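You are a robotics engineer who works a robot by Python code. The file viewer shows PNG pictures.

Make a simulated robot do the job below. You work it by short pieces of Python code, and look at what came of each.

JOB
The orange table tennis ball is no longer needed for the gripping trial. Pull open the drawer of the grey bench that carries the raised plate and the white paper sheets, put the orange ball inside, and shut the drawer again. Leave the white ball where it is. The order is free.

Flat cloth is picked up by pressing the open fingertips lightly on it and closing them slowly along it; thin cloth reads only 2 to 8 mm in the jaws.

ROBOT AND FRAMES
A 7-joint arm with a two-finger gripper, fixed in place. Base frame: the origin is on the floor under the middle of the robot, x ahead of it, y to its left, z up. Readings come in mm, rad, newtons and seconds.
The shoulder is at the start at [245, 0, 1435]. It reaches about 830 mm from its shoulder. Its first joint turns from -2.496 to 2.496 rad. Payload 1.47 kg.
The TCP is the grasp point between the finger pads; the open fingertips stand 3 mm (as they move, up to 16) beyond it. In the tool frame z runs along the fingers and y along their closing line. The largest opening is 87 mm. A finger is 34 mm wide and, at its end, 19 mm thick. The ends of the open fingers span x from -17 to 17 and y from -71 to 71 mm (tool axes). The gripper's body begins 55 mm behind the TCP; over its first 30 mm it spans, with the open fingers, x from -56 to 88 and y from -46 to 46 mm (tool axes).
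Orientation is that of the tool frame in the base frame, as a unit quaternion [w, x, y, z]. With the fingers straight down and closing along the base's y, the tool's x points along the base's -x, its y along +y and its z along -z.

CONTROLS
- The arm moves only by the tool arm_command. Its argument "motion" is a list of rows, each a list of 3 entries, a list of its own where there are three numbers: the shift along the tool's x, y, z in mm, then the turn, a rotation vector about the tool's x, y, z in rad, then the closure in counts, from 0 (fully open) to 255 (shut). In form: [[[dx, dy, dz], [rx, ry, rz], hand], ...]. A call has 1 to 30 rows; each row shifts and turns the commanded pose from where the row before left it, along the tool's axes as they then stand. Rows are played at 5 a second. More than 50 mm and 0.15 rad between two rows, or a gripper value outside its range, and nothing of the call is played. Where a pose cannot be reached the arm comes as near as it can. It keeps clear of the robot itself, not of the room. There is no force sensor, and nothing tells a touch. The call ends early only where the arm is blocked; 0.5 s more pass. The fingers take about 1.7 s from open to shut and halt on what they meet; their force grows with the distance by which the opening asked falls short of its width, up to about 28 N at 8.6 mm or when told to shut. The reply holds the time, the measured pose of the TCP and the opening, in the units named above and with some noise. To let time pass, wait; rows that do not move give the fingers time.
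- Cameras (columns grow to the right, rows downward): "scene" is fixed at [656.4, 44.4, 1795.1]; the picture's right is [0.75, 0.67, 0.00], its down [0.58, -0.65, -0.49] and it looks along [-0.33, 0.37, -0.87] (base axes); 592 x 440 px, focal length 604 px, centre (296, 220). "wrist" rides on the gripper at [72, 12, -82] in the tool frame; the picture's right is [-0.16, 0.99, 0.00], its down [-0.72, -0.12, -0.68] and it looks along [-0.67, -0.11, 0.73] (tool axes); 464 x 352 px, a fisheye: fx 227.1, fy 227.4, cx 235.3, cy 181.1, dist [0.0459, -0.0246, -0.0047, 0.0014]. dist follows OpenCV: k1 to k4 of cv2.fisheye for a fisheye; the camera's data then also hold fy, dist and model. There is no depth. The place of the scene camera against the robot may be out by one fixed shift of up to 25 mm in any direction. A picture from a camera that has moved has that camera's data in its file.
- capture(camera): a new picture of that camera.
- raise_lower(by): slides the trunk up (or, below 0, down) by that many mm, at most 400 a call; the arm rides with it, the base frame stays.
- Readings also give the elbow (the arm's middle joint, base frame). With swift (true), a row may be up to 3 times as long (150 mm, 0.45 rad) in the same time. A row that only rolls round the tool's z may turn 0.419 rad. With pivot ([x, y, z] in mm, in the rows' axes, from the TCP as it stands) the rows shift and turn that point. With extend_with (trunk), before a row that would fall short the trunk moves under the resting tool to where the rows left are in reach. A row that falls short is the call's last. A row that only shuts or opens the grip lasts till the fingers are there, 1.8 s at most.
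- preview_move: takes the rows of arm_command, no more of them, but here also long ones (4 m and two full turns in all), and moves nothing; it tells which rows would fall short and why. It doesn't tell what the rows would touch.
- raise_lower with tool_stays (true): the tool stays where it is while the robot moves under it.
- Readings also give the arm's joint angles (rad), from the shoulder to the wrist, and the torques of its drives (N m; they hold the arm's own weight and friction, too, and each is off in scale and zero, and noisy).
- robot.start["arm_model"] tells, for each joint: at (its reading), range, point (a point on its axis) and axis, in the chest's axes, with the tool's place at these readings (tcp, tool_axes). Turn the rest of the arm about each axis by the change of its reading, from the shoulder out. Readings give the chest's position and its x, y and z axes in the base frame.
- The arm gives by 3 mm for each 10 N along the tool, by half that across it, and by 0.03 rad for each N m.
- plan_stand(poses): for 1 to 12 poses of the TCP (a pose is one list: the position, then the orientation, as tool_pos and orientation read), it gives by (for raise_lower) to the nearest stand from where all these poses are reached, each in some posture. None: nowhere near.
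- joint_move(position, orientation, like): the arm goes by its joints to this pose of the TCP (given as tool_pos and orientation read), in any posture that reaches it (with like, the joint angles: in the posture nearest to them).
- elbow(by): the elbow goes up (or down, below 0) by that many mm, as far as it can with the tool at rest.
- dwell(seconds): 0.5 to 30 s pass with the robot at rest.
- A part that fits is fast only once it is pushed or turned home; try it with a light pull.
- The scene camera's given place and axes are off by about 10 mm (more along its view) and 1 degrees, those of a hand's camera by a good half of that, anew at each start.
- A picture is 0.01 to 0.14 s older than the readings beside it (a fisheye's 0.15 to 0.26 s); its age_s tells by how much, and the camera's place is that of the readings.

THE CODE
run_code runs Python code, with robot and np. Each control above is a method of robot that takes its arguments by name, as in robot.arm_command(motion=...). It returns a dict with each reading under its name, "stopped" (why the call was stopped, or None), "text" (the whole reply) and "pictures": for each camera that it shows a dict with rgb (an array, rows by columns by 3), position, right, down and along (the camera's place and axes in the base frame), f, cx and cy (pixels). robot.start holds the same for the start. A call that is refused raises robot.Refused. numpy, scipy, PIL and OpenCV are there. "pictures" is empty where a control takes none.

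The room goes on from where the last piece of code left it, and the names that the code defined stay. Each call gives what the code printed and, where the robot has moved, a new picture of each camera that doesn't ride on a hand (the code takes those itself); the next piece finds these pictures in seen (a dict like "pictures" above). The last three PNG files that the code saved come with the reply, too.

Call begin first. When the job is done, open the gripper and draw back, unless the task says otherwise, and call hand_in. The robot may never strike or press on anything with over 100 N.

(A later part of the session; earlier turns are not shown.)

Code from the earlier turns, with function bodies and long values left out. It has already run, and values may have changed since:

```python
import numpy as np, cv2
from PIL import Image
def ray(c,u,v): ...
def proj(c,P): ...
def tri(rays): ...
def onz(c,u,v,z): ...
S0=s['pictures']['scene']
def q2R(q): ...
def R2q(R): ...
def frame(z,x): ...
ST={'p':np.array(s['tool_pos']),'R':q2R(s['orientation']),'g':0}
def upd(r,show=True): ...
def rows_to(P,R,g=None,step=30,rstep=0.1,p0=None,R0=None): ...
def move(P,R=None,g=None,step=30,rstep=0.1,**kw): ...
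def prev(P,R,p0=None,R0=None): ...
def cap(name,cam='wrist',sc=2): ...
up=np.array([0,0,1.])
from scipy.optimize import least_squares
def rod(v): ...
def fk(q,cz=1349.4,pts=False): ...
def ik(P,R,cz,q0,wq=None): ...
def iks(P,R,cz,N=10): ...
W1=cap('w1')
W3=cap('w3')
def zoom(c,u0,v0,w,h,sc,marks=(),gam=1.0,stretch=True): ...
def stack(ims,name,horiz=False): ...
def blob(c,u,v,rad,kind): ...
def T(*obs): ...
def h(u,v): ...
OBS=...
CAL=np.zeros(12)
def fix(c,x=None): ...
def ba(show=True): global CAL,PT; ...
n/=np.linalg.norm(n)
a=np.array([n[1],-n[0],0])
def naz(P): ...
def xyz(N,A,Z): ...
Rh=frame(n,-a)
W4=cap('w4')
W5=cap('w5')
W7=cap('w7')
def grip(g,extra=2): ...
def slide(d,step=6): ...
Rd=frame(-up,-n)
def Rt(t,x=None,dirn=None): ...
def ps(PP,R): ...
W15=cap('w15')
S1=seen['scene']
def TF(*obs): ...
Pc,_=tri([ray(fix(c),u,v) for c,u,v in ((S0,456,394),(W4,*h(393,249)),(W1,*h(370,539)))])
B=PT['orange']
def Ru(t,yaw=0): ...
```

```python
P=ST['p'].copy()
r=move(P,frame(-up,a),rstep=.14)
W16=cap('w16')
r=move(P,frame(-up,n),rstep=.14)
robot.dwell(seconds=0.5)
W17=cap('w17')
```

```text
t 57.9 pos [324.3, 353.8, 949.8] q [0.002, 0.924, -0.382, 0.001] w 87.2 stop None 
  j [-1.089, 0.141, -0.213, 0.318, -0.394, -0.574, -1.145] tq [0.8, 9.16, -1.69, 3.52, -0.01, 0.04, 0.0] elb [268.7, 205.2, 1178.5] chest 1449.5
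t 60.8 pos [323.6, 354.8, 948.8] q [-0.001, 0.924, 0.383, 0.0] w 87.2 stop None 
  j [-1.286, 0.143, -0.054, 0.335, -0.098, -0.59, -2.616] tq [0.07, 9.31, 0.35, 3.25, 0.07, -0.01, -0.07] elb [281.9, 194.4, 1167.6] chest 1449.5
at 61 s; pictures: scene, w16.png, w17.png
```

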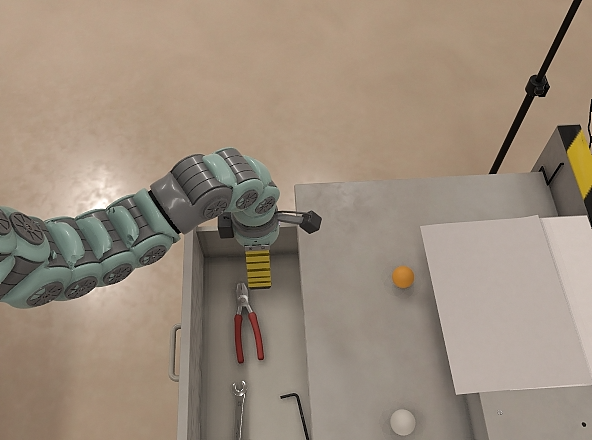

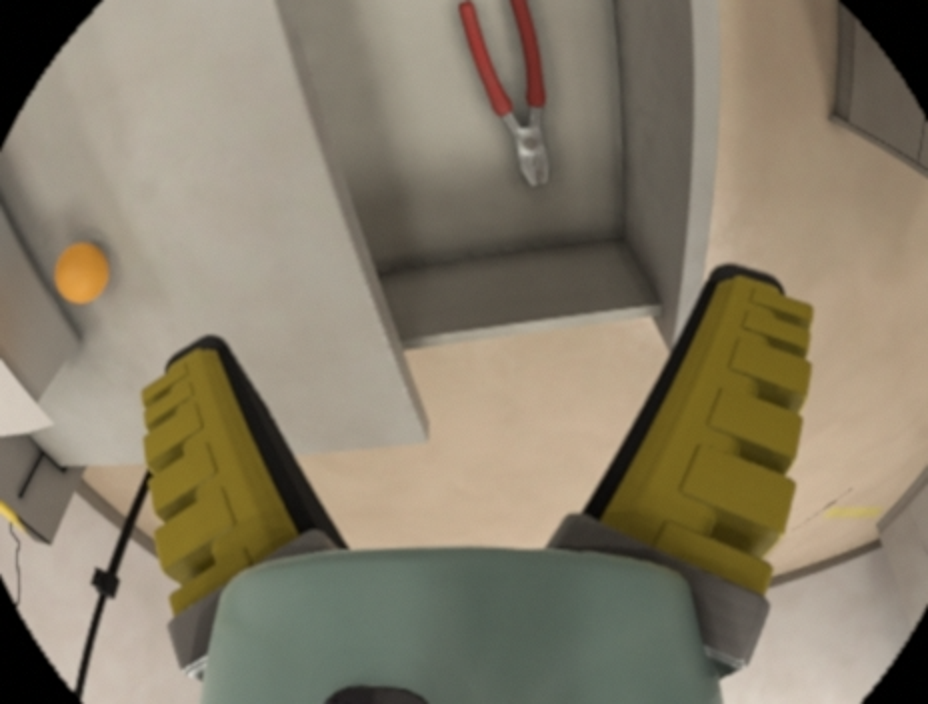

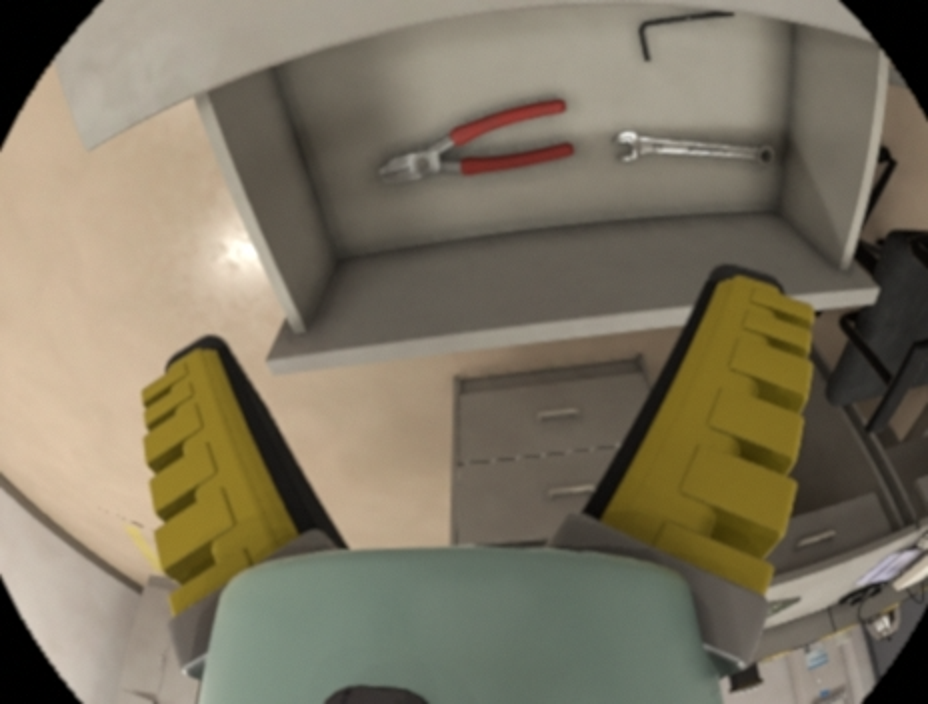

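```python
Rg=Ru(46)
Ppre=xyz(580,-13,970)
print(prev(Ppre,Rg))
r=move(Ppre,Rg,step=20)
r=upd(robot.raise_lower(by=-200,tool_stays=True))
print(naz(ST['p']))
print(prev(B+5*up,Rg))
W18=cap('w18')
```

```text
every row is in reach
t 63.5 pos [401.3, 419.3, 971.2] q [-0.149, 0.851, 0.351, 0.361] w 87.2 stop None 
  j [-1.513, 0.086, 0.044, 0.323, -0.513, -0.325, -2.241] tq [0.78, 9.15, 2.22, 4.41, -0.97, 0.53, 0.0] elb [270.1, 150.1, 1134.8] chest 1449.5
t 66.9 pos [402.1, 419.0, 971.6] q [-0.15, 0.851, 0.35, 0.362] w 87.2 stop None 
  j [-1.501, 0.119, 0.084, 0.545, -0.351, -0.625, -2.651] tq [0.1, 8.34, 1.79, 3.07, -0.75, 0.66, 0.01] elb [279.2, 186.7, 1012.1] chest 1250.6
[580.6 -11.1 971.6]
would fall short: row 5 (row 5: the arm can't take that pose from this posture; short by 7.0 mm and 0.0 rad; the last pose is in reach with the trunk moved by -50.0 mm; with extend_with the robot looks for a place from which the rows are in reach)
at 67 s; pictures: scene, w18.png
```

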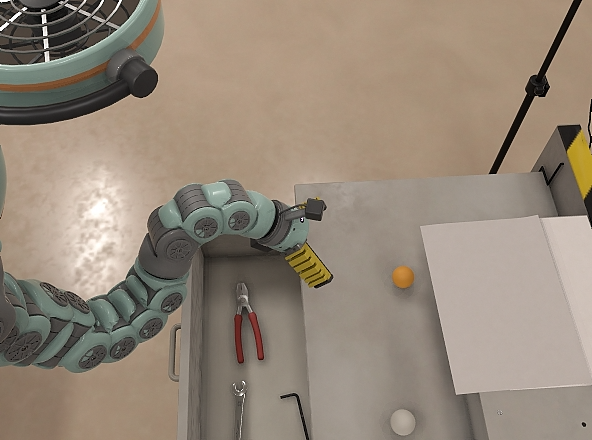

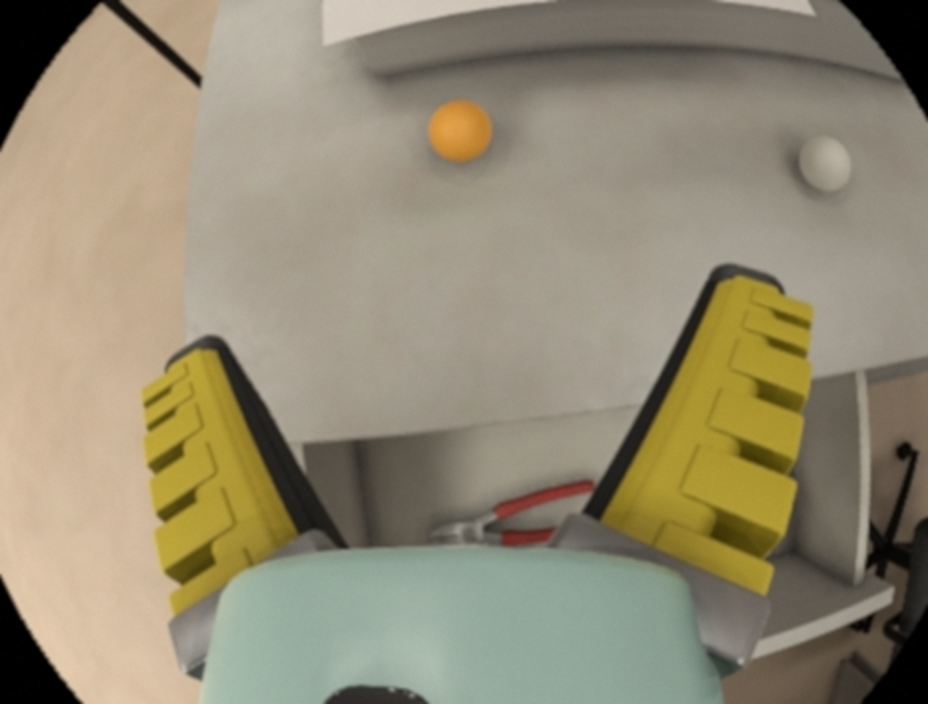

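```python
b=blob(W18,230,65,24,'o'); print(b,proj(fix(W18),B))
OBS['orange']+=[(W18,*b[:2]),(W16,*blob(W16,41,136,24,'o')[:2])]
OBS['white']+=[(W18,*h(825,164))]
OBS['corner']+=[(W16,*h(428,440)),(W17,*h(89,150))]
OBS['paperL']=[(S0,420.5,226),(W18,*h(325,45)),(W16,*h(54,423))]
OBS['paperR']=[(S0,456,394),(W18,*h(816,16)),(W4,*h(393,249)),(W1,*h(370,539))]
ba(); B=PT['orange']
for k in ('orange','white','corner','paperL','paperR'): print(k,naz(PT[k]))
r=upd(robot.raise_lower(by=-70))
G=B+4*up
print(prev(G,Rg))
r=move(G-Rg[:,2]*95,Rg,step=15)
print(prev(G,Rg))
robot.dwell(seconds=0.5)
W19=cap('w19')
```

```text
(np.float64(229.67250673854448), np.float64(65.03908355795149), np.float64(15.368341990871127)) [228.332  63.907]
cal [ -1.419  -1.743   4.709  -0.006   0.014   0.009  16.28   -7.475 -16.112
   0.017   0.003   0.001]
hR [468.  314.6 693. ] [[0.6, 0.6], [-0.4, 0.2], [0.3, 0.2], [-0.6, 0.4], [-0.3, -0.2], [0.3, 0.3]]
hL [397.6 386.3 692.3] [[2.3, 0.6], [-0.1, 0.9], [0.4, 0.4], [-1.1, 0.5], [-1.4, 0.3], [0.6, 0.2]]
bR [490.8 332.5 691.7] [[1.4, 0.1], [-0.2, -0.8], [0.4, 0.3], [0.8, 0.6], [0.0, -0.0]]
bL [416.  405.8 694.2] [[2.1, -0.3], [-1.5, -0.1], [0.8, -0.5], [0.0, -0.0], [1.1, 0.2]]
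orange [508.1 528.1 821.9] [[0.1, 0.1], [0.1, -0.8], [0.3, 0.1], [-0.0, -0.8], [1.2, -0.5], [0.2, -0.7], [-0.1, 0.2], [-3.1, -2.7]]
white [659.8 322.4 821.7] [[-0.7, -0.1], [-0.3, -1.1], [0.9, 0.1], [0.1, 0.6], [0.5, 0.1], [0.5, -0.3], [-0.4, -0.0]]
corner [218.5 559.9 796.1] [[0.4, 0.2], [1.3, 2.3], [-0.4, -1.8], [0.1, -0.1], [-2.0, -0.9], [0.0, 0.8]]
f_strip [150.1 544.6  -0.1] [[0.6, 0.2], [1.6, 1.2], [-0.6, -0.4], [-0.6, -0.6], [-0.1, -0.1]]
f_foot [261.2 573.   -0.1] [[-0.9, 0.1], [0.6, 1.1], [-0.3, -0.2], [0.3, -0.1]]
f_foot2 [658.  177.5  -0.1] [[-0.4, -0.0], [1.0, -0.3], [0.2, -0.0], [-2.0, 0.9], [0.3, -0.0], [-0.4, -0.1]]
f_foot3 [1058.5 -220.5    0. ] [[0.2, -0.7], [0.3, -2.4], [0.0, 0.6], [-1.0, 0.6]]
dlow [263.6 564.7 593.5] [[-0.5, -2.2], [0.8, 2.0], [0.0, 0.8], [-0.9, -0.4]]
dlowR [643.8 180.1 596.4] [[-0.0, 0.2], [0.2, -0.3], [-0.0, 0.6]]
paperL [484.6 591.9 895.4] [[-0.2, -0.1], [-1.3, 0.2], [-3.4, -1.0]]
paperR [695.3 389.3 897.8] [[-0.1, -0.4], [-0.7, -0.5], [0.3, 3.1], [-1.3, -0.5]]
orange [732.8 -13.1 821.9]
white [694.2 239.5 821.7]
corner [ 550.7 -240.7  796.1]
paperL [761.3 -74.8 895.4]
paperR [766.6 217.5 897.8]
t 68.3 pos [401.3, 419.5, 902.5] q [-0.15, 0.851, 0.35, 0.362] w 87.2 stop None 
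  j [-1.501, 0.119, 0.08, 0.545, -0.354, -0.625, -2.655] tq [0.57, 8.52, 1.68, 3.34, -0.75, 0.67, -0.01] elb [281.4, 193.3, 940.9] chest 1180.8
every row is in reach
t 70.0 pos [460.2, 479.6, 890.7] q [-0.15, 0.85, 0.354, 0.359] w 87.2 stop None 
  j [-1.382, 0.208, 0.077, 0.41, -0.26, -0.52, -2.686] tq [0.23, 10.93, 1.72, 3.87, -0.66, 0.6, 0.01] elb [312.9, 232.8, 958.8] chest 1180.8
every row is in reach
at 70 s; pictures: scene, w19.png
```

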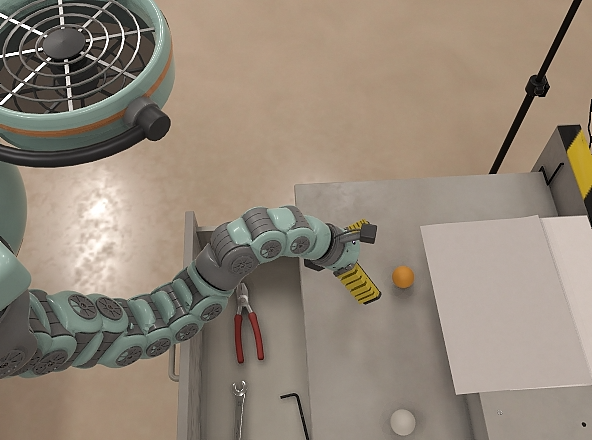

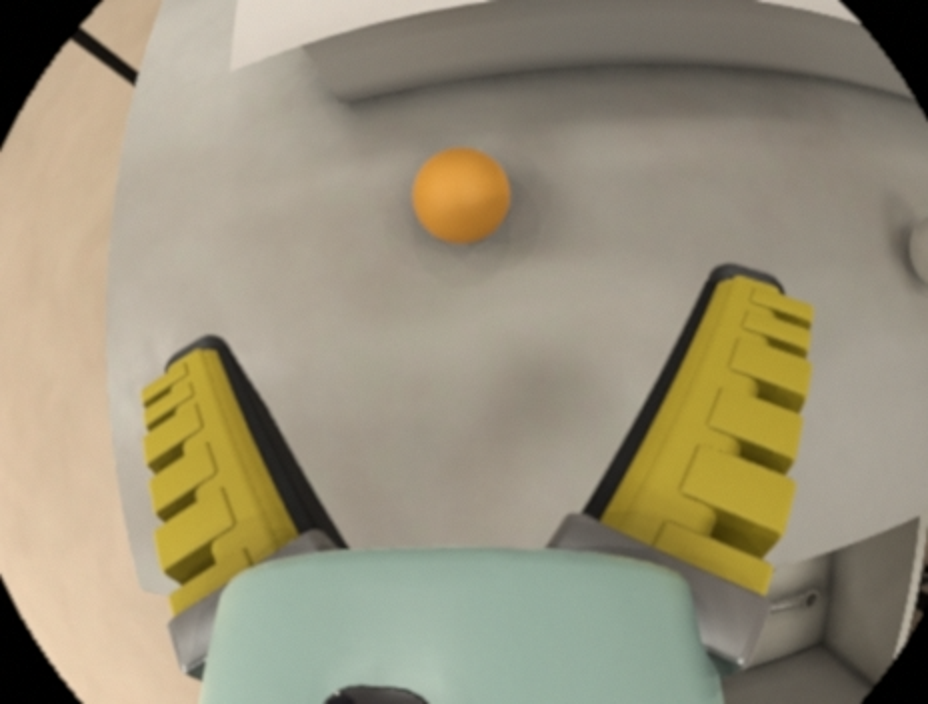

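```python
def ballfit(c,u,v,rad):
    im=c['rgb'].astype(float); sc_=(im[...,0]-im[...,2])
    yy,xx=np.mgrid[:im.shape[0],:im.shape[1]]
    ch=(im[...,0]-im[...,2])/(im.sum(2)+1)
    m=(np.hypot(xx-u,yy-v)<rad)
    th=(np.median(ch[m&(ch>0.2)])+np.median(ch[m&(ch<0.12)]))/2
    mm=(m&(ch>th)).astype(np.uint8)
    cs,_=cv2.findContours(mm,cv2.RETR_EXTERNAL,cv2.CHAIN_APPROX_NONE); ct=max(cs,key=len)[:,0,:].astype(float)
    ctr=ct.mean(0); ct+= (ct-ctr)/np.linalg.norm(ct-ctr,axis=1)[:,None]*0.5
    cf=fix(c); D=np.array([ray(cf,*p_)[1] for p_ in ct])
    w=np.linalg.lstsq(D,np.ones(len(D)),rcond=None)[0]; cosang=1/np.linalg.norm(w); d=w*cosang
    dist=20/np.sqrt(1-cosang**2)
    return cf['position']+d*dist,proj(cf,cf['position']+d*dist),dist
for W,u,v,rad in ((W18,230,65,24),(W19,230,97,34)):
    P,uv,dist=ballfit(W,u,v,rad); print(naz(P),uv,dist,proj(fix(W),B))
r=move(G-Rg[:,2]*45,Rg,step=10)
robot.dwell(seconds=0.5)
W20=cap('w20')
P,uv,dist=ballfit(W20,*proj(fix(W20),B),45); print(naz(P),uv,dist,proj(fix(W20),B), 'tool',ST['R'].T@(P-ST['p']))
```

```text
[735.8 -13.2 817.5] [229.651  65.051] 305.1692018120446 [229.539  65.24 ]
[736.2 -15.6 815.9] [230.33   97.424] 194.02942527277588 [233.002  97.935]
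t 72.0 pos [486.5, 506.1, 859.0] q [-0.151, 0.849, 0.353, 0.363] w 87.2 stop None 
  j [-1.361, 0.244, 0.079, 0.312, -0.258, -0.424, -2.648] tq [0.74, 11.68, 1.9, 4.58, -0.56, 0.67, -0.09] elb [325.8, 249.0, 960.8] chest 1180.8
[737.5 -14.6 815.9] [230.195 128.545] 151.02207580898371 [232.281 132.833] tool [-6.54  -1.694 55.562]
at 73 s; pictures: scene, w20.png
```

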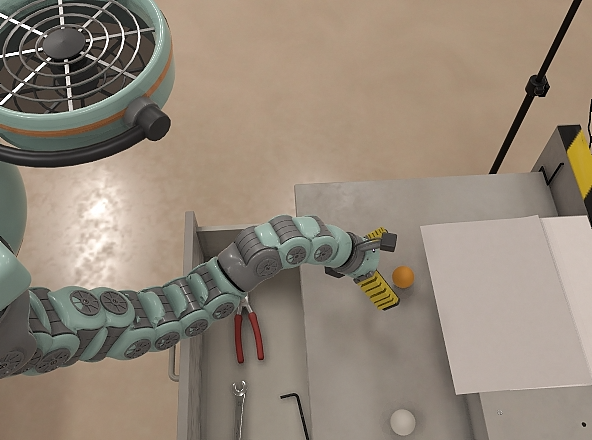

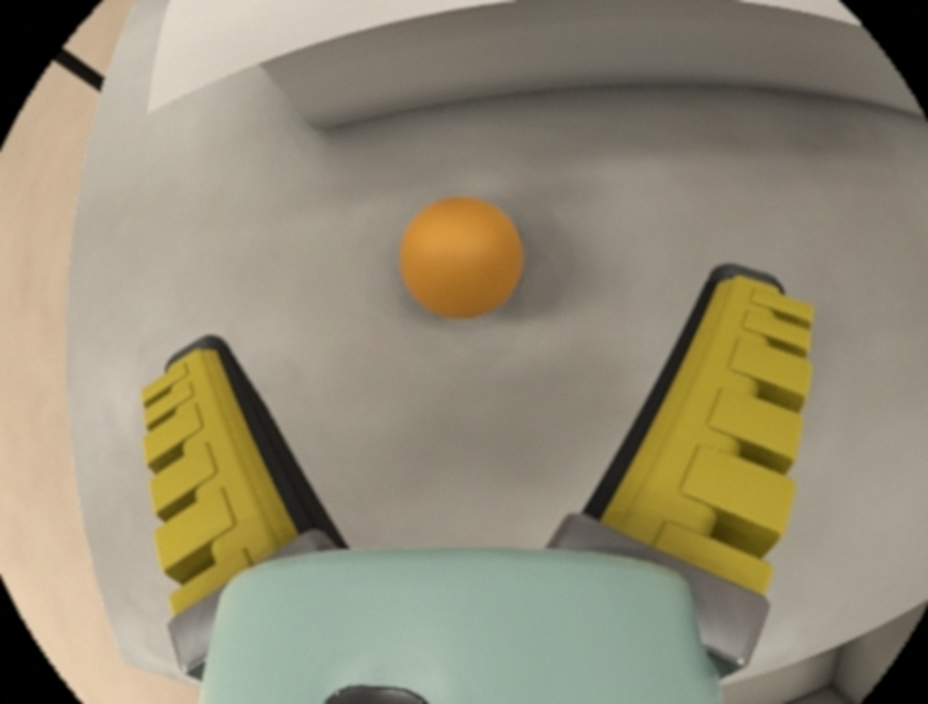

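```python
DIST=[]
OBS['orange']=[o for o in OBS['orange'] if o[0] is S0]
for W,rad in ((W1,16),(W3,20),(W4,19),(W15,20),(W16,24),(W18,24),(W19,34),(W20,42)):
    P,uv,dist=ballfit(W,*proj(fix(W),B),rad); print(naz(P),uv,round(dist,1),round(np.linalg.norm(B-fix(W)['position']),1))
    OBS['orange'].append((W,*uv)); DIST.append((W,dist))
OBS['orange'].append((W5,205.5,8.5))
OBS['paperL']+=[(W19,*h(231,71)),(W20,*h(149,113))]
OBS['hR']+=[(W7,244.5,183.5)];OBS['hL']+=[(W7,219.5,44)]
def ba(show=True):
    global CAL,PT
    names=list(OBS)
    P0=np.array([tri([ray(c,u,v) for c,u,v in OBS[k]])[0] for k in names])
    def f(x,det=False):
        cache={};res=[];P=x[12:].reshape(-1,3);D={}
        for k,Pk in zip(names,P):
            D[k]=[]
            for c,u,v in OBS[k]:
                if id(c) not in cache: cache[id(c)]=fix(c,x)
                e=proj(cache[id(c)],Pk)-(u,v); res+=list(e/1.0); D[k].append(np.round(e,1).tolist())
            if k.startswith('f_'): res.append(Pk[2]/2)
            if k=='orange':
                for c,d in DIST: res.append((np.linalg.norm(Pk-cache[id(c)]['position'])-d)/(d*d/4540*0.3))
        res+=list(x[:3]/4)+list(x[3:6]/0.01)+list(x[6:9]/18)+list(x[9:12]/0.017)
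        return D if det else np.array(res)
    r_=least_squares(f,np.r_[CAL,P0.ravel()],loss='soft_l1',x_scale=np.r_[[1,1,1,.003,.003,.003]*2,np.ones(P0.size)])
    CAL=r_.x[:12];PT=dict(zip(names,r_.x[12:].reshape(-1,3)))
    if show:
        print('cal',CAL); D=f(r_.x,True)
        for k in names: print(k,naz(PT[k]),D[k])
ba()
```

```text
[724.1 -12.  827.7] [281.732 222.001] 500.3 510.9
[733.4 -12.7 822.8] [221.329 244.906] 376.4 376.2
[732.1 -11.7 821.9] [120.627  33.425] 432.1 432.7
[730.1 -12.9 824.9] [253.57  239.478] 380.1 383.9
[736.2 -19.9 817.1] [ 40.346 136.104] 345.0 338.1
[735.8 -13.2 817.5] [229.651  65.051] 305.2 299.9
[736.2 -15.6 815.9] [230.33   97.424] 194.0 187.0
[737.6 -14.6 815.9] [230.201 128.539] 151.0 143.8
cal [ -0.703  -1.016   3.259  -0.004   0.014   0.008  19.908  -9.977 -22.125
   0.016   0.001   0.006]
hR [552.6 108.9 693. ] [[0.6, 0.6], [-0.5, 0.1], [0.5, -0.0], [-0.4, 0.2], [-0.2, -0.3], [-0.2, 0.4], [0.4, 0.1]]
hL [553.4   7.8 692.7] [[2.6, 0.6], [0.0, 0.8], [0.8, 0.1], [-0.8, 0.0], [-1.2, -0.1], [0.3, -0.1], [0.1, 0.9]]
bR [581.4 112.5 691.8] [[1.5, 0.1], [-0.3, -0.9], [0.6, 0.1], [1.1, 0.5], [0.1, -0.0]]
bL [580.4   7.4 694. ] [[2.1, -0.4], [-1.7, -0.3], [1.0, -0.8], [0.3, -0.2], [1.1, 0.3]]
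orange [735.7 -14.  819.6] [[0.5, 0.2], [0.1, 0.1], [0.8, -1.2], [-0.2, -0.5], [0.3, -1.1], [-2.2, -2.8], [-1.1, -0.2], [0.9, -1.2], [-0.3, 0.8], [-0.2, 0.0]]
white [695.1 240.2 821.6] [[-0.8, 0.1], [-0.5, -0.9], [0.5, 0.1], [-0.1, 0.3], [0.7, 0.2], [0.3, -0.1], [-1.1, -0.2]]
corner [ 551.5 -242.2  795.8] [[0.7, 0.0], [1.2, 2.8], [-0.6, -1.2], [-0.3, 0.2], [-2.5, -0.6], [-0.0, 0.7]]
f_strip [ 489.4 -278.7   -0.1] [[0.4, 0.4], [1.7, 1.3], [-0.6, -0.3], [-0.5, -0.6], [-0.3, -0.1]]
f_foot [ 587.6 -220.1   -0.1] [[-1.1, 0.2], [0.7, 1.1], [-0.2, -0.2], [0.4, -0.1]]
f_foot2 [588.6 340.2  -0.1] [[-0.5, 0.1], [1.2, -0.2], [0.4, 0.0], [-1.7, 0.9], [0.3, -0.0], [-0.5, 0.0]]
f_foot3 [590.  906.5  -0. ] [[0.1, -0.5], [0.4, -2.3], [0.1, 0.7], [-0.9, 0.6]]
dlow [ 585.1 -213.   593.7] [[-0.7, -2.2], [0.8, 2.1], [-0.0, 0.9], [-0.8, -0.4]]
dlowR [581.4 328.7 596.9] [[0.0, 0.3], [0.2, -0.2], [0.2, 0.6]]
paperL [766.3 -77.9 891.7] [[0.5, -0.4], [-2.4, 0.6], [-1.9, -2.0], [0.8, -1.3], [-0.4, 0.8]]
paperR [768.2 218.7 897.7] [[-0.4, -0.3], [-1.5, -0.7], [0.5, 3.5], [-1.7, -0.4]]
at 73 s; pictures: none, as the robot has not moved
```

```python
B=PT['orange']
G=xyz(738,-14,825.5)
r=move(G,Rg,step=7)
print(naz(ST['p']))
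r=grip(100)
robot.dwell(seconds=0.5)
W21=cap('w21')
P,uv,dist=ballfit(W21,*proj(fix(W21),B),55); print(naz(P),uv,dist,proj(fix(W21),B), 'tool',ST['R'].T@(P-ST['p']))
```

```text
t 74.6 pos [511.7, 530.0, 822.9] q [-0.147, 0.852, 0.35, 0.36] w 87.2 stop None 
  j [-1.36, 0.318, 0.089, 0.164, -0.295, -0.304, -2.573] tq [0.06, 12.34, 2.04, 4.56, -0.63, 0.72, -0.02] elb [339.3, 272.9, 979.0] chest 1180.8
[736.6 -11.9 822.9]
t 75.9 pos [511.6, 530.4, 823.4] q [-0.148, 0.851, 0.353, 0.36] w 54.2 stop None 
  j [-1.356, 0.318, 0.087, 0.166, -0.291, -0.304, -2.583] tq [0.48, 12.96, 1.97, 4.44, -0.55, 0.66, -0.06] elb [339.3, 272.9, 979.0] chest 1180.8
[735.  -13.9 820.7] [230.298 180.924] 108.28220259803956 [230.294 179.426] tool [-3.244 -1.689  0.54 ]
at 76 s; pictures: scene, w21.png
```

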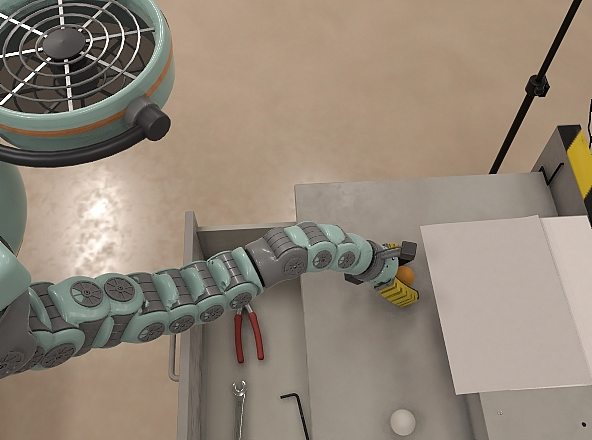

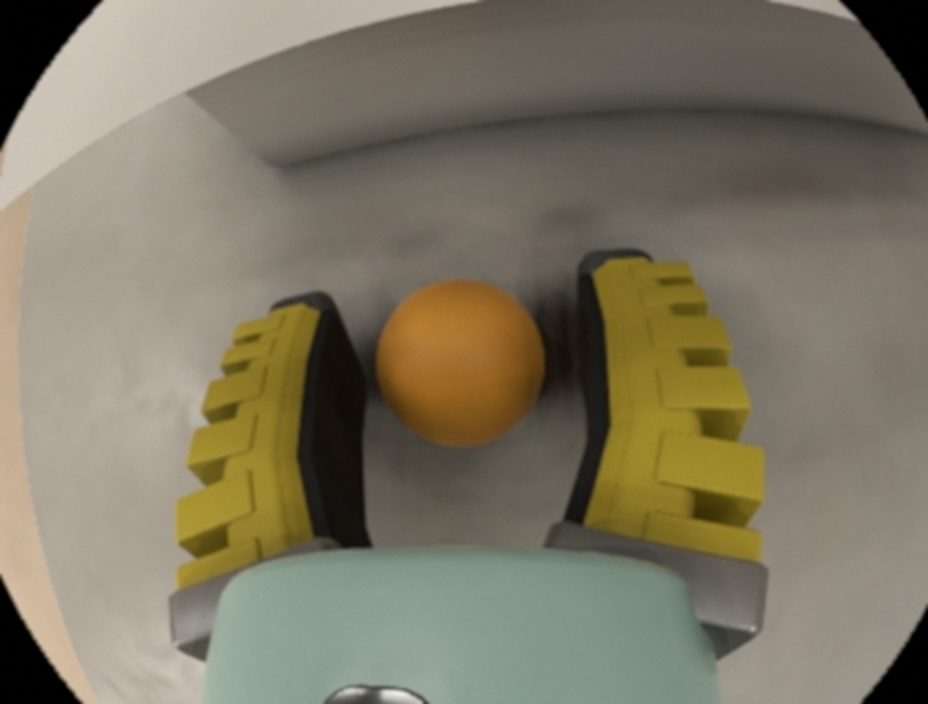

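```python
v=ST['R'].T@(up*1.5)+np.array([0,-1.6,0])
r=upd(robot.arm_command(motion=[[[float(x) for x in v],[0,0,0],100]]))
r=grip(130,1)
r=grip(145,1)
r=grip(160,2)
robot.dwell(seconds=0.5)
W22=cap('w22')
P,uv,dist=ballfit(W22,*proj(fix(W22),B),55); print(naz(P),uv,dist, 'tool',ST['R'].T@(P-ST['p']))
```

```text
t 77.0 pos [509.7, 532.2, 824.4] q [-0.148, 0.851, 0.353, 0.36] w 54.2 stop None 
  j [-1.358, 0.319, 0.087, 0.166, -0.293, -0.305, -2.581] tq [0.26, 12.92, 1.81, 4.28, -0.57, 0.63, -0.08] elb [341.0, 276.2, 981.6] chest 1180.8
t 78.0 pos [509.7, 532.3, 824.4] q [-0.148, 0.851, 0.353, 0.36] w 43.8 stop None 
  j [-1.358, 0.319, 0.087, 0.166, -0.293, -0.305, -2.581] tq [0.41, 13.05, 1.98, 4.52, -0.57, 0.64, -0.05] elb [337.7, 277.4, 979.1] chest 1180.8
t 79.0 pos [509.7, 532.3, 824.4] q [-0.148, 0.851, 0.353, 0.36] w 39.5 stop None 
  j [-1.358, 0.319, 0.087, 0.166, -0.293, -0.305, -2.581] tq [0.4, 13.13, 1.91, 4.57, -0.58, 0.65, -0.06] elb [339.1, 276.1, 982.1] chest 1180.8
t 80.4 pos [509.8, 532.4, 824.7] q [-0.148, 0.851, 0.353, 0.36] w 36.8 stop None 
  j [-1.358, 0.319, 0.087, 0.168, -0.293, -0.305, -2.581] tq [0.41, 11.56, 1.87, 2.76, -0.52, 0.26, -0.04] elb [339.1, 276.1, 982.1] chest 1180.8
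[736.2 -16.6 827.2] [228.893 180.733] 104.30749741977007 tool [ 1.256 -1.663 -2.325]
at 81 s; pictures: scene, w22.png
```

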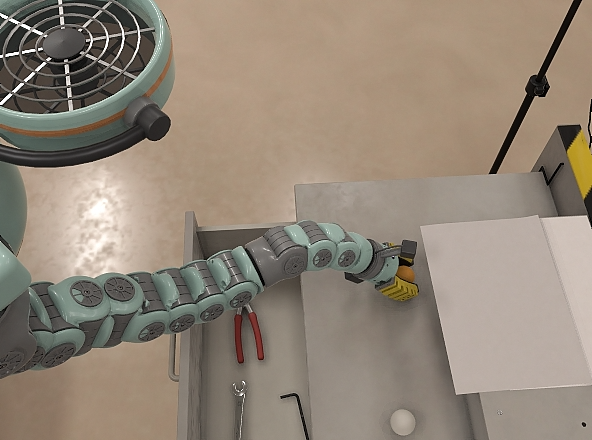

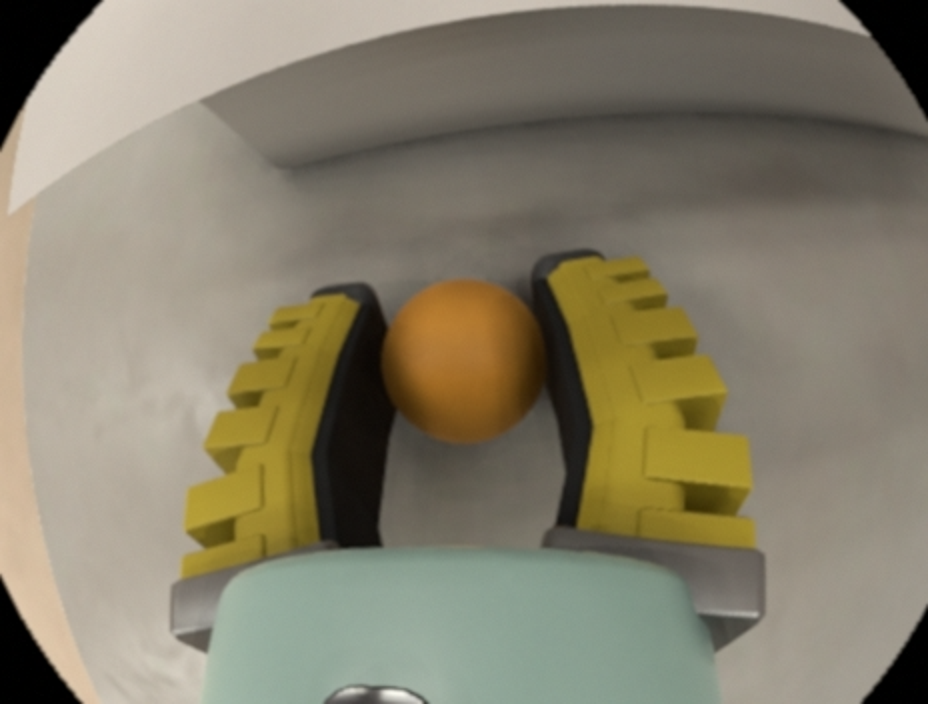

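```python
r=move(ST['p']+up*14-n*8,Rg,step=5)
r=move(xyz(640,-14,900),Rg,step=15)
W23=cap('w23')
Pd=xyz(462,160,900)
for nm,R in (('x=a',frame(-up,a)),):
    print(nm,prev(xyz(560,60,900),Ru(30)),'\n',prev(Pd,R))
```

```text
t 82.2 pos [504.0, 525.7, 837.8] q [-0.147, 0.851, 0.352, 0.36] w 36.8 stop None 
  j [-1.351, 0.297, 0.08, 0.215, -0.278, -0.349, -2.613] tq [0.17, 12.99, 1.94, 4.56, -0.62, 0.71, -0.03] elb [335.8, 268.1, 976.1] chest 1180.8
t 84.3 pos [442.1, 463.8, 899.6] q [-0.154, 0.849, 0.353, 0.362] w 36.8 stop None 
  j [-1.41, 0.182, 0.075, 0.456, -0.284, -0.557, -2.683] tq [0.68, 10.74, 1.89, 3.88, -0.61, 0.69, -0.04] elb [305.9, 219.8, 956.6] chest 1180.8
x=a every row is in reach 
 would fall short: row 11, 12 (row 11: joint 3, 6 at its end (1 is at the shoulder); short by 21.0 mm and 0.14 rad; the last pose is in reach with the trunk moved by 100.0 mm; with extend_with the robot looks for a place from which the rows are in reach)
at 84 s; pictures: scene, w23.png
```

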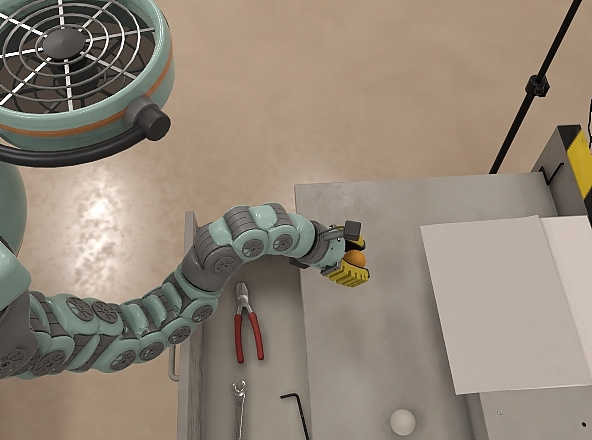

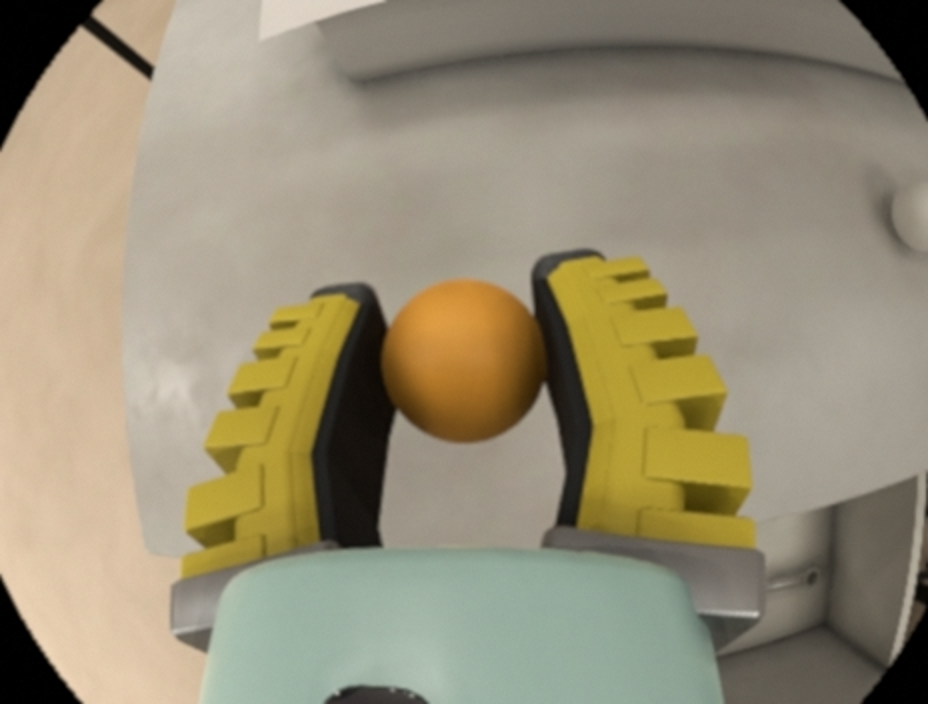

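```python
r=upd(robot.raise_lower(by=170,tool_stays=True))
Pd=xyz(455,150,890)
Ra=frame(-up,a)
t=prev(Pd,Ra);print(t)
if t.startswith('every'):
    r=move(Pd,Ra,step=20,rstep=.1)
    W24=cap('w24')
    Rb=frame(-up,-a)
    rows=rows_to(Pd,Rd,rstep=.15)+rows_to(xyz(455,185,890),Rb,rstep=.15,R0=Rd,p0=Pd)
    print(robot.preview_move(motion=rows)['text'])
```

```text
t 87.4 pos [441.9, 464.0, 899.3] q [-0.154, 0.849, 0.352, 0.362] w 36.8 stop None 
  j [-1.412, 0.159, 0.045, 0.272, -0.436, -0.305, -2.379] tq [0.58, 10.53, 1.93, 4.4, -0.69, 0.54, -0.1] elb [293.9, 200.6, 1059.4] chest 1349.4
every row is in reach
t 91.7 pos [426.6, 214.9, 893.3] q [0.0, 0.924, -0.383, 0.004] w 36.8 stop None 
  j [-0.775, 0.024, -0.29, 0.515, -0.667, -0.681, -1.878] tq [0.34, 6.53, -0.05, 2.29, -0.1, 0.09, 0.0] elb [283.6, 143.8, 1078.6] chest 1349.8
every row is in reach
at 92 s; pictures: scene, w24.png
```

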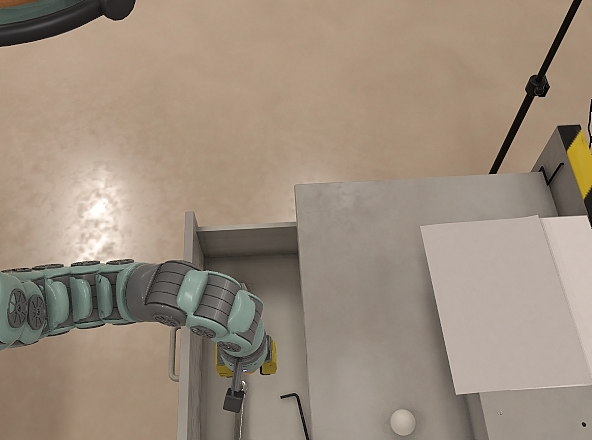

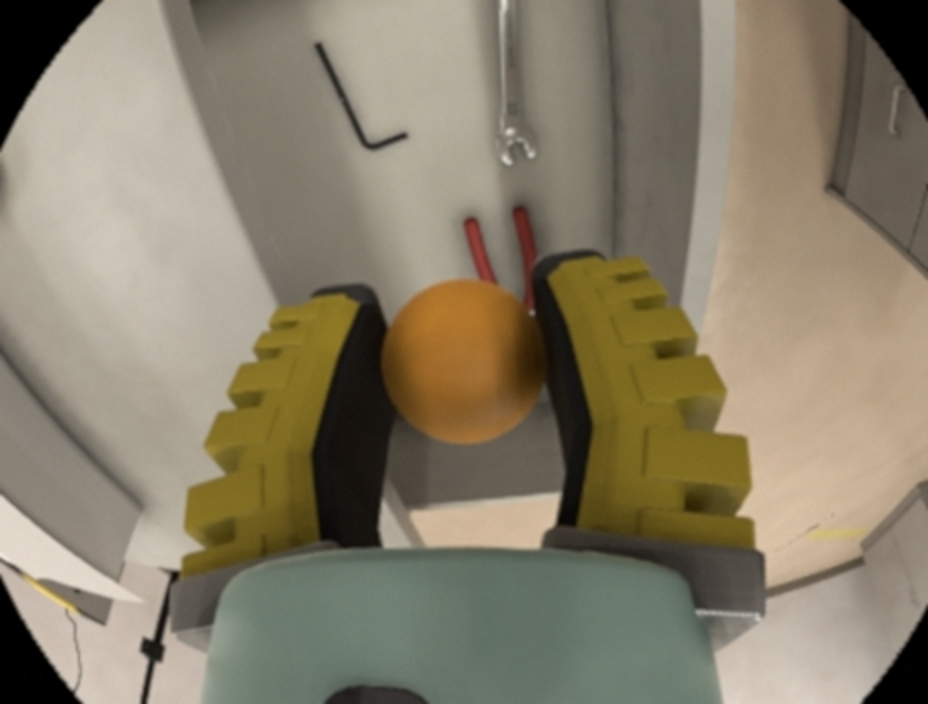

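```python
r=move(xyz(457,165,860),Rd,rstep=.12)
r=move(xyz(460,185,850),Rb,rstep=.12)
robot.dwell(seconds=0.5)
W25=cap('w25')
for z in (800,770,740,710,680):
    print(z,prev(xyz(460,185,z),Rb))
```

```text
t 95.0 pos [439.3, 207.9, 858.6] q [-0.004, -0.383, 0.924, 0.001] w 36.8 stop None 
  j [-0.353, -0.005, -0.529, 0.419, -1.054, -0.538, -0.525] tq [0.78, 5.97, -2.52, 1.62, 0.15, 0.05, -0.11] elb [284.4, 164.3, 1101.8] chest 1350.5
t 98.3 pos [455.5, 194.7, 850.2] q [0.002, 0.381, 0.924, 0.002] w 36.8 stop None 
  j [-0.248, -0.007, -0.522, 0.407, -1.038, -0.522, 0.986] tq [0.0, 5.76, -3.19, 1.62, -0.01, 0.0, -0.03] elb [299.9, 163.4, 1096.7] chest 1350.0
800 every row is in reach
770 every row is in reach
740 every row is in reach
710 every row is in reach
680 would fall short: row 4 (row 4: the arm is stretched; short by 11.0 mm and 0.0 rad; the last pose is in reach with the trunk moved by -50.0 mm; with extend_with the robot looks for a place from which the rows are in reach)
at 99 s; pictures: scene, w25.png
```

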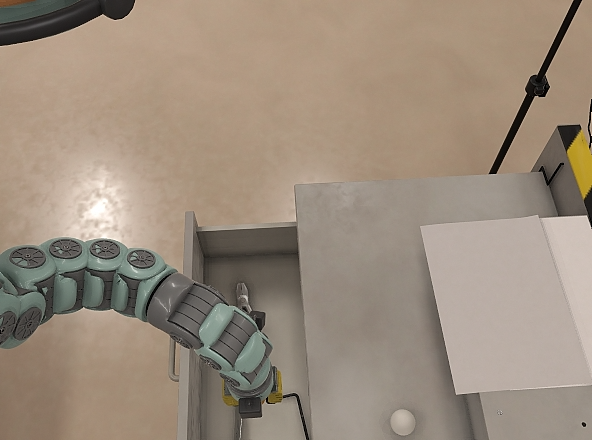

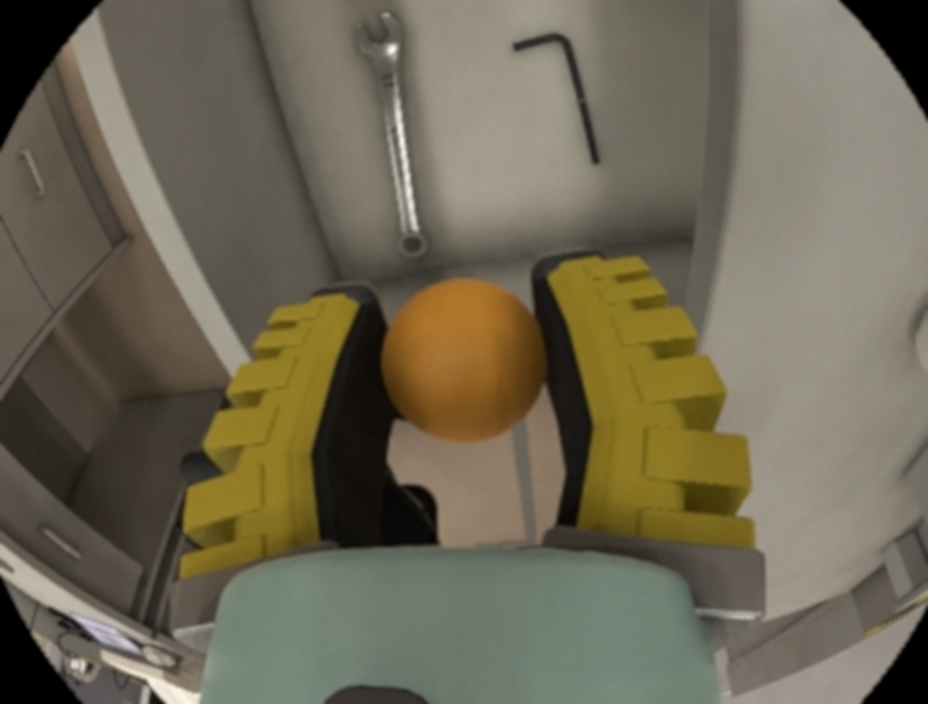

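```python
r=move(xyz(462,185,780),Rb,step=15)
W26=cap('w26')
r=upd(robot.raise_lower(by=-90))
robot.dwell(seconds=0.5)
W27=cap('w27')
print(naz(ST['p']),prev(xyz(462,185,632),Rb))
```

```text
t 100.2 pos [458.3, 196.7, 780.8] q [0.001, 0.381, 0.924, 0.001] w 36.8 stop None 
  j [-0.028, 0.007, -0.424, 0.283, -0.892, -0.435, 1.147] tq [-0.11, 4.82, -4.28, 1.96, 0.06, 0.01, -0.09] elb [323.5, 144.6, 1060.8] chest 1350.0
t 101.9 pos [457.9, 195.1, 691.3] q [0.001, 0.38, 0.925, -0.001] w 36.8 stop None 
  j [-0.021, 0.007, -0.428, 0.283, -0.901, -0.435, 1.143] tq [0.9, 4.88, -3.98, 2.15, 0.15, 0.06, -0.01] elb [319.9, 144.7, 970.8] chest 1259.3
[461.5 186.5 691.3] every row is in reach
at 102 s; pictures: scene, w26.png, w27.png
```

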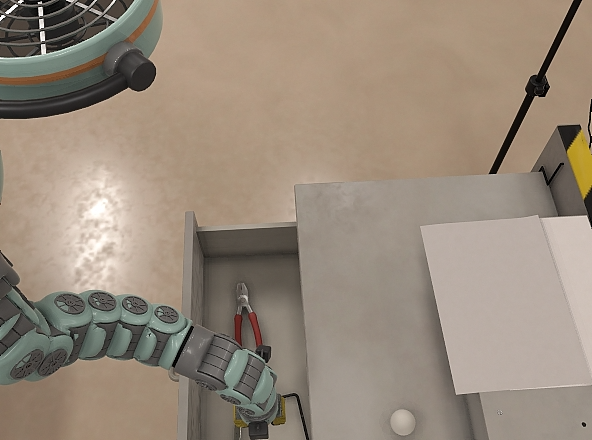

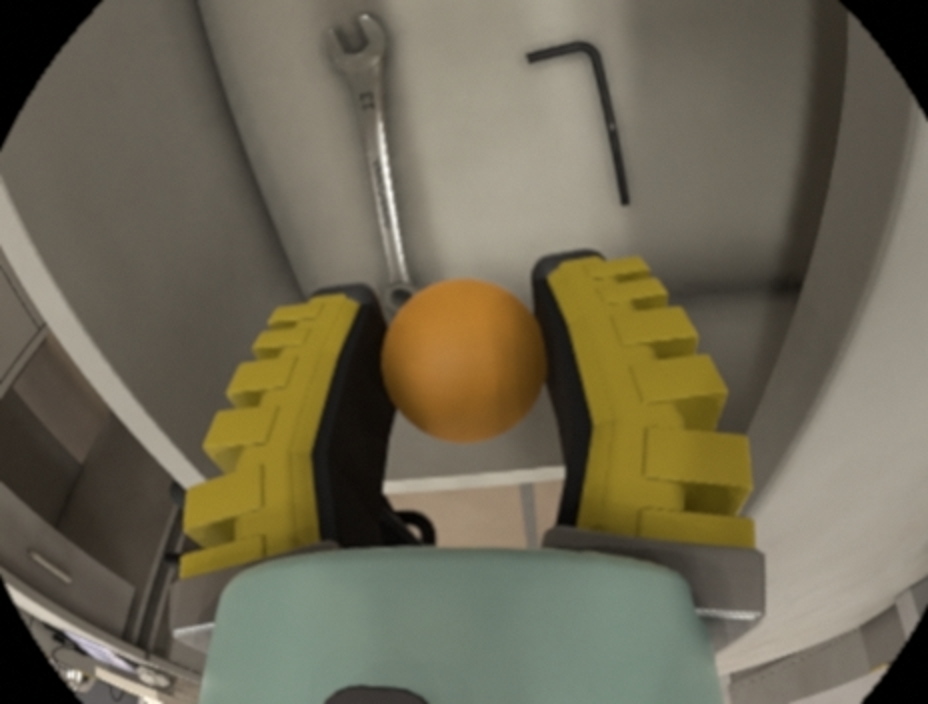

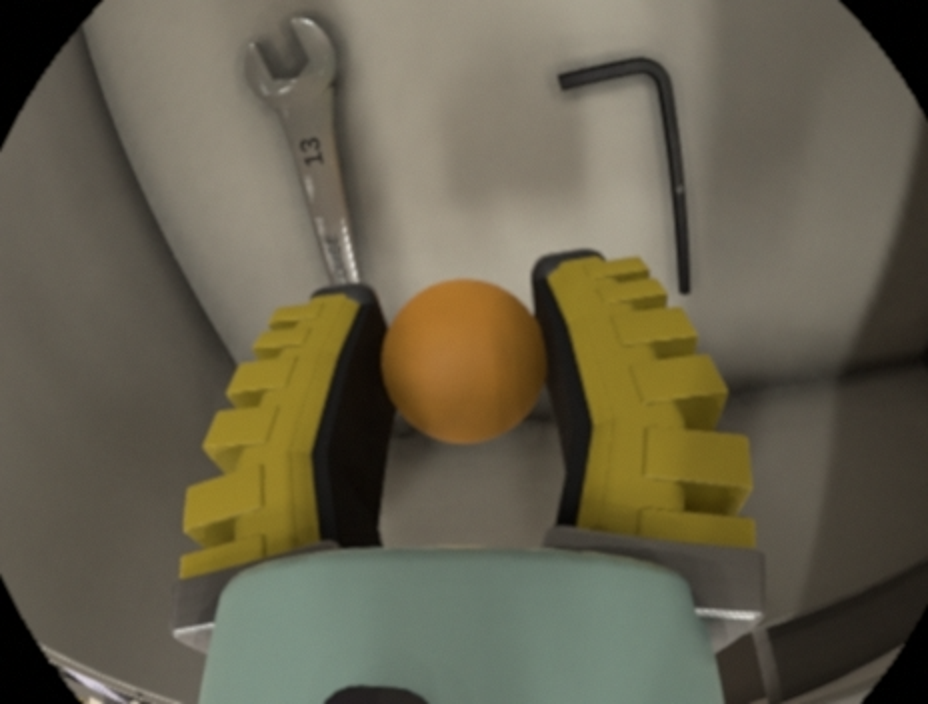

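```python
print('hex end',TF((W27,*h(560,82)),(W26,*h(527,58)),(W25,*h(514,47)),(W24,*h(408,134)),(W17,*h(647,60)),(W15,*h(301,156))))
print('hex end close',TF((W27,*h(560,82)),(W26,*h(527,58)),(W25,*h(514,47)),(W24,*h(408,134))))
print('hex far',TF((W27,*h(685,293)),(W26,*h(626,205)),(W25,*h(596,163)),(W24,*h(317,43)),(W15,*h(243,221))))
print('hex far close',TF((W27,*h(685,293)),(W26,*h(626,205)),(W25,*h(596,163))))
print('ring',TF((W26,*h(400,296)),(W25,*h(412,243)),(W17,*h(765,155)),(W15,*h(158,113))))
# ball in hand
c=fix(W27); u,v=h(464,360); rr=(546-382)/4
o,d=ray(c,u,v); _,d2=ray(c,u+rr,v); dist=20/np.sin(np.arccos(d@d2)); Pb=o+d*dist
print(dist,naz(Pb),ST['R'].T@(Pb-ST['p']))
```

```text
hex end (array([500.4, 141.1, 617.7]), [0.6, 0.5, 0.4, 0.6, 1.3, 1.2])
hex end close (array([500.1, 141. , 617.3]), [0.3, 0.7, 0.3, 0.3])
hex far (array([549.5, 227. , 619.6]), [1.2, 0.8, 0.9, 0.2, 1.7])
hex far close (array([548.4, 226.1, 622.3]), [0.5, 0.9, 0.5])
ring (array([410.2, 266.5, 628. ]), [1.1, 0.7, 1.4, 0.9])
111.51594461458146 [461.4 190.8 685.3] [-4.269 -0.043  6.014]
at 102 s; pictures: none, as the robot has not moved
```

```python
r=move(xyz(464,185,650),Rb,step=8)
def dz(d):
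    v=ST['R'].T@(up*d)
    r=robot.arm_command(motion=[[[float(x) for x in v],[0,0,0],int(ST['g'])]])
    upd(r,False); print(naz(ST['p']),r['grip_width'],r['joint torques'],r['stopped']); return r
t0=np.array(r['joint torques'])
for d in (-4,-3,-2,-2,-2):
    r=dz(d); dt=np.array(r['joint torques'])-t0
    if dt[1]<-1.0 and dt[2]>0.7: print('touch');break
W28=cap('w28')
```

```text
t 104.0 pos [458.3, 199.0, 648.0] q [-0.001, 0.385, 0.923, 0.002] w 36.8 stop None 
  j [0.07, 0.056, -0.365, 0.173, -0.829, -0.365, 1.335] tq [0.55, 4.81, -4.52, 1.92, 0.04, 0.02, -0.1] elb [345.5, 129.4, 956.1] chest 1259.4
[464.2 183.8 644.5] 36.8 [0.76, 4.54, -3.99, 1.96, 0.13, 0.06, -0.09] None
[464.4 185.2 643.3] 38.0 [0.34, 2.8, -3.48, 0.72, 0.18, 0.44, -0.05] None
touch
at 105 s; pictures: scene, w28.png
```

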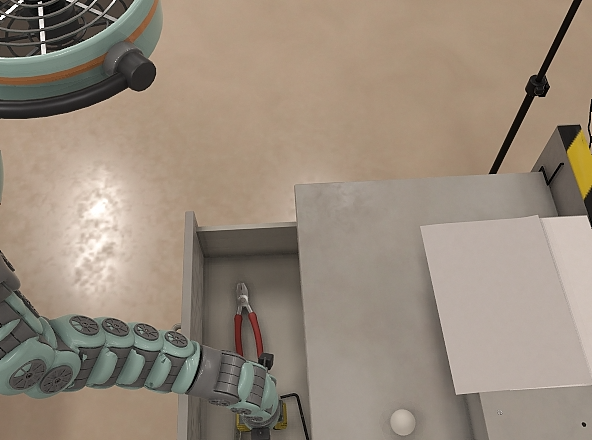

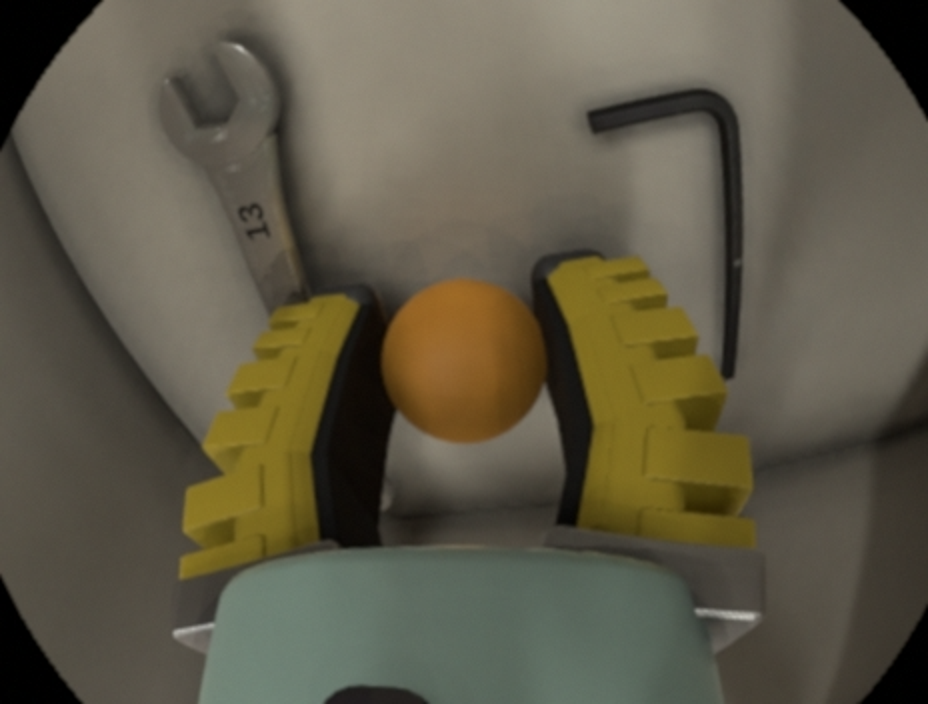

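```python
r=dz(1.0)
r=grip(145,1); r=grip(130,1); r=grip(100,2)
robot.dwell(seconds=0.5)
W29=cap('w29')
r=move(xyz(462,185,700),Rb,step=10)
W30=cap('w30')
```

```text
[464.4 185.2 643.3] 37.4 [-0.19, 3.46, -4.18, 0.31, 0.11, 0.37, 0.02] None
t 106.5 pos [459.4, 199.4, 642.2] q [-0.001, 0.385, 0.923, -0.001] w 39.5 stop None 
  j [0.073, 0.072, -0.354, 0.147, -0.819, -0.351, 1.389] tq [0.45, 4.79, -4.28, 1.9, 0.07, 0.04, -0.09] elb [353.0, 129.0, 950.4] chest 1259.4
t 107.3 pos [459.5, 199.4, 642.2] q [-0.001, 0.385, 0.923, -0.001] w 44.2 stop None 
  j [0.073, 0.072, -0.354, 0.147, -0.819, -0.351, 1.389] tq [0.4, 4.73, -4.25, 1.94, 0.05, 0.03, -0.04] elb [353.0, 129.0, 950.4] chest 1259.4
t 108.3 pos [459.5, 199.3, 642.2] q [-0.001, 0.385, 0.923, -0.001] w 54.3 stop None 
  j [0.073, 0.072, -0.354, 0.147, -0.819, -0.351, 1.389] tq [0.47, 4.81, -4.28, 1.59, 0.06, 0.02, -0.03] elb [353.0, 129.0, 950.4] chest 1259.4
t 110.5 pos [455.4, 197.6, 699.7] q [-0.002, 0.382, 0.924, 0.003] w 54.3 stop None 
  j [-0.054, -0.002, -0.44, 0.305, -0.904, -0.449, 1.107] tq [0.61, 5.27, -3.81, 2.07, -0.02, 0.09, 0.0] elb [316.7, 145.3, 974.9] chest 1259.3
at 110 s; pictures: scene, w29.png, w30.png
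```

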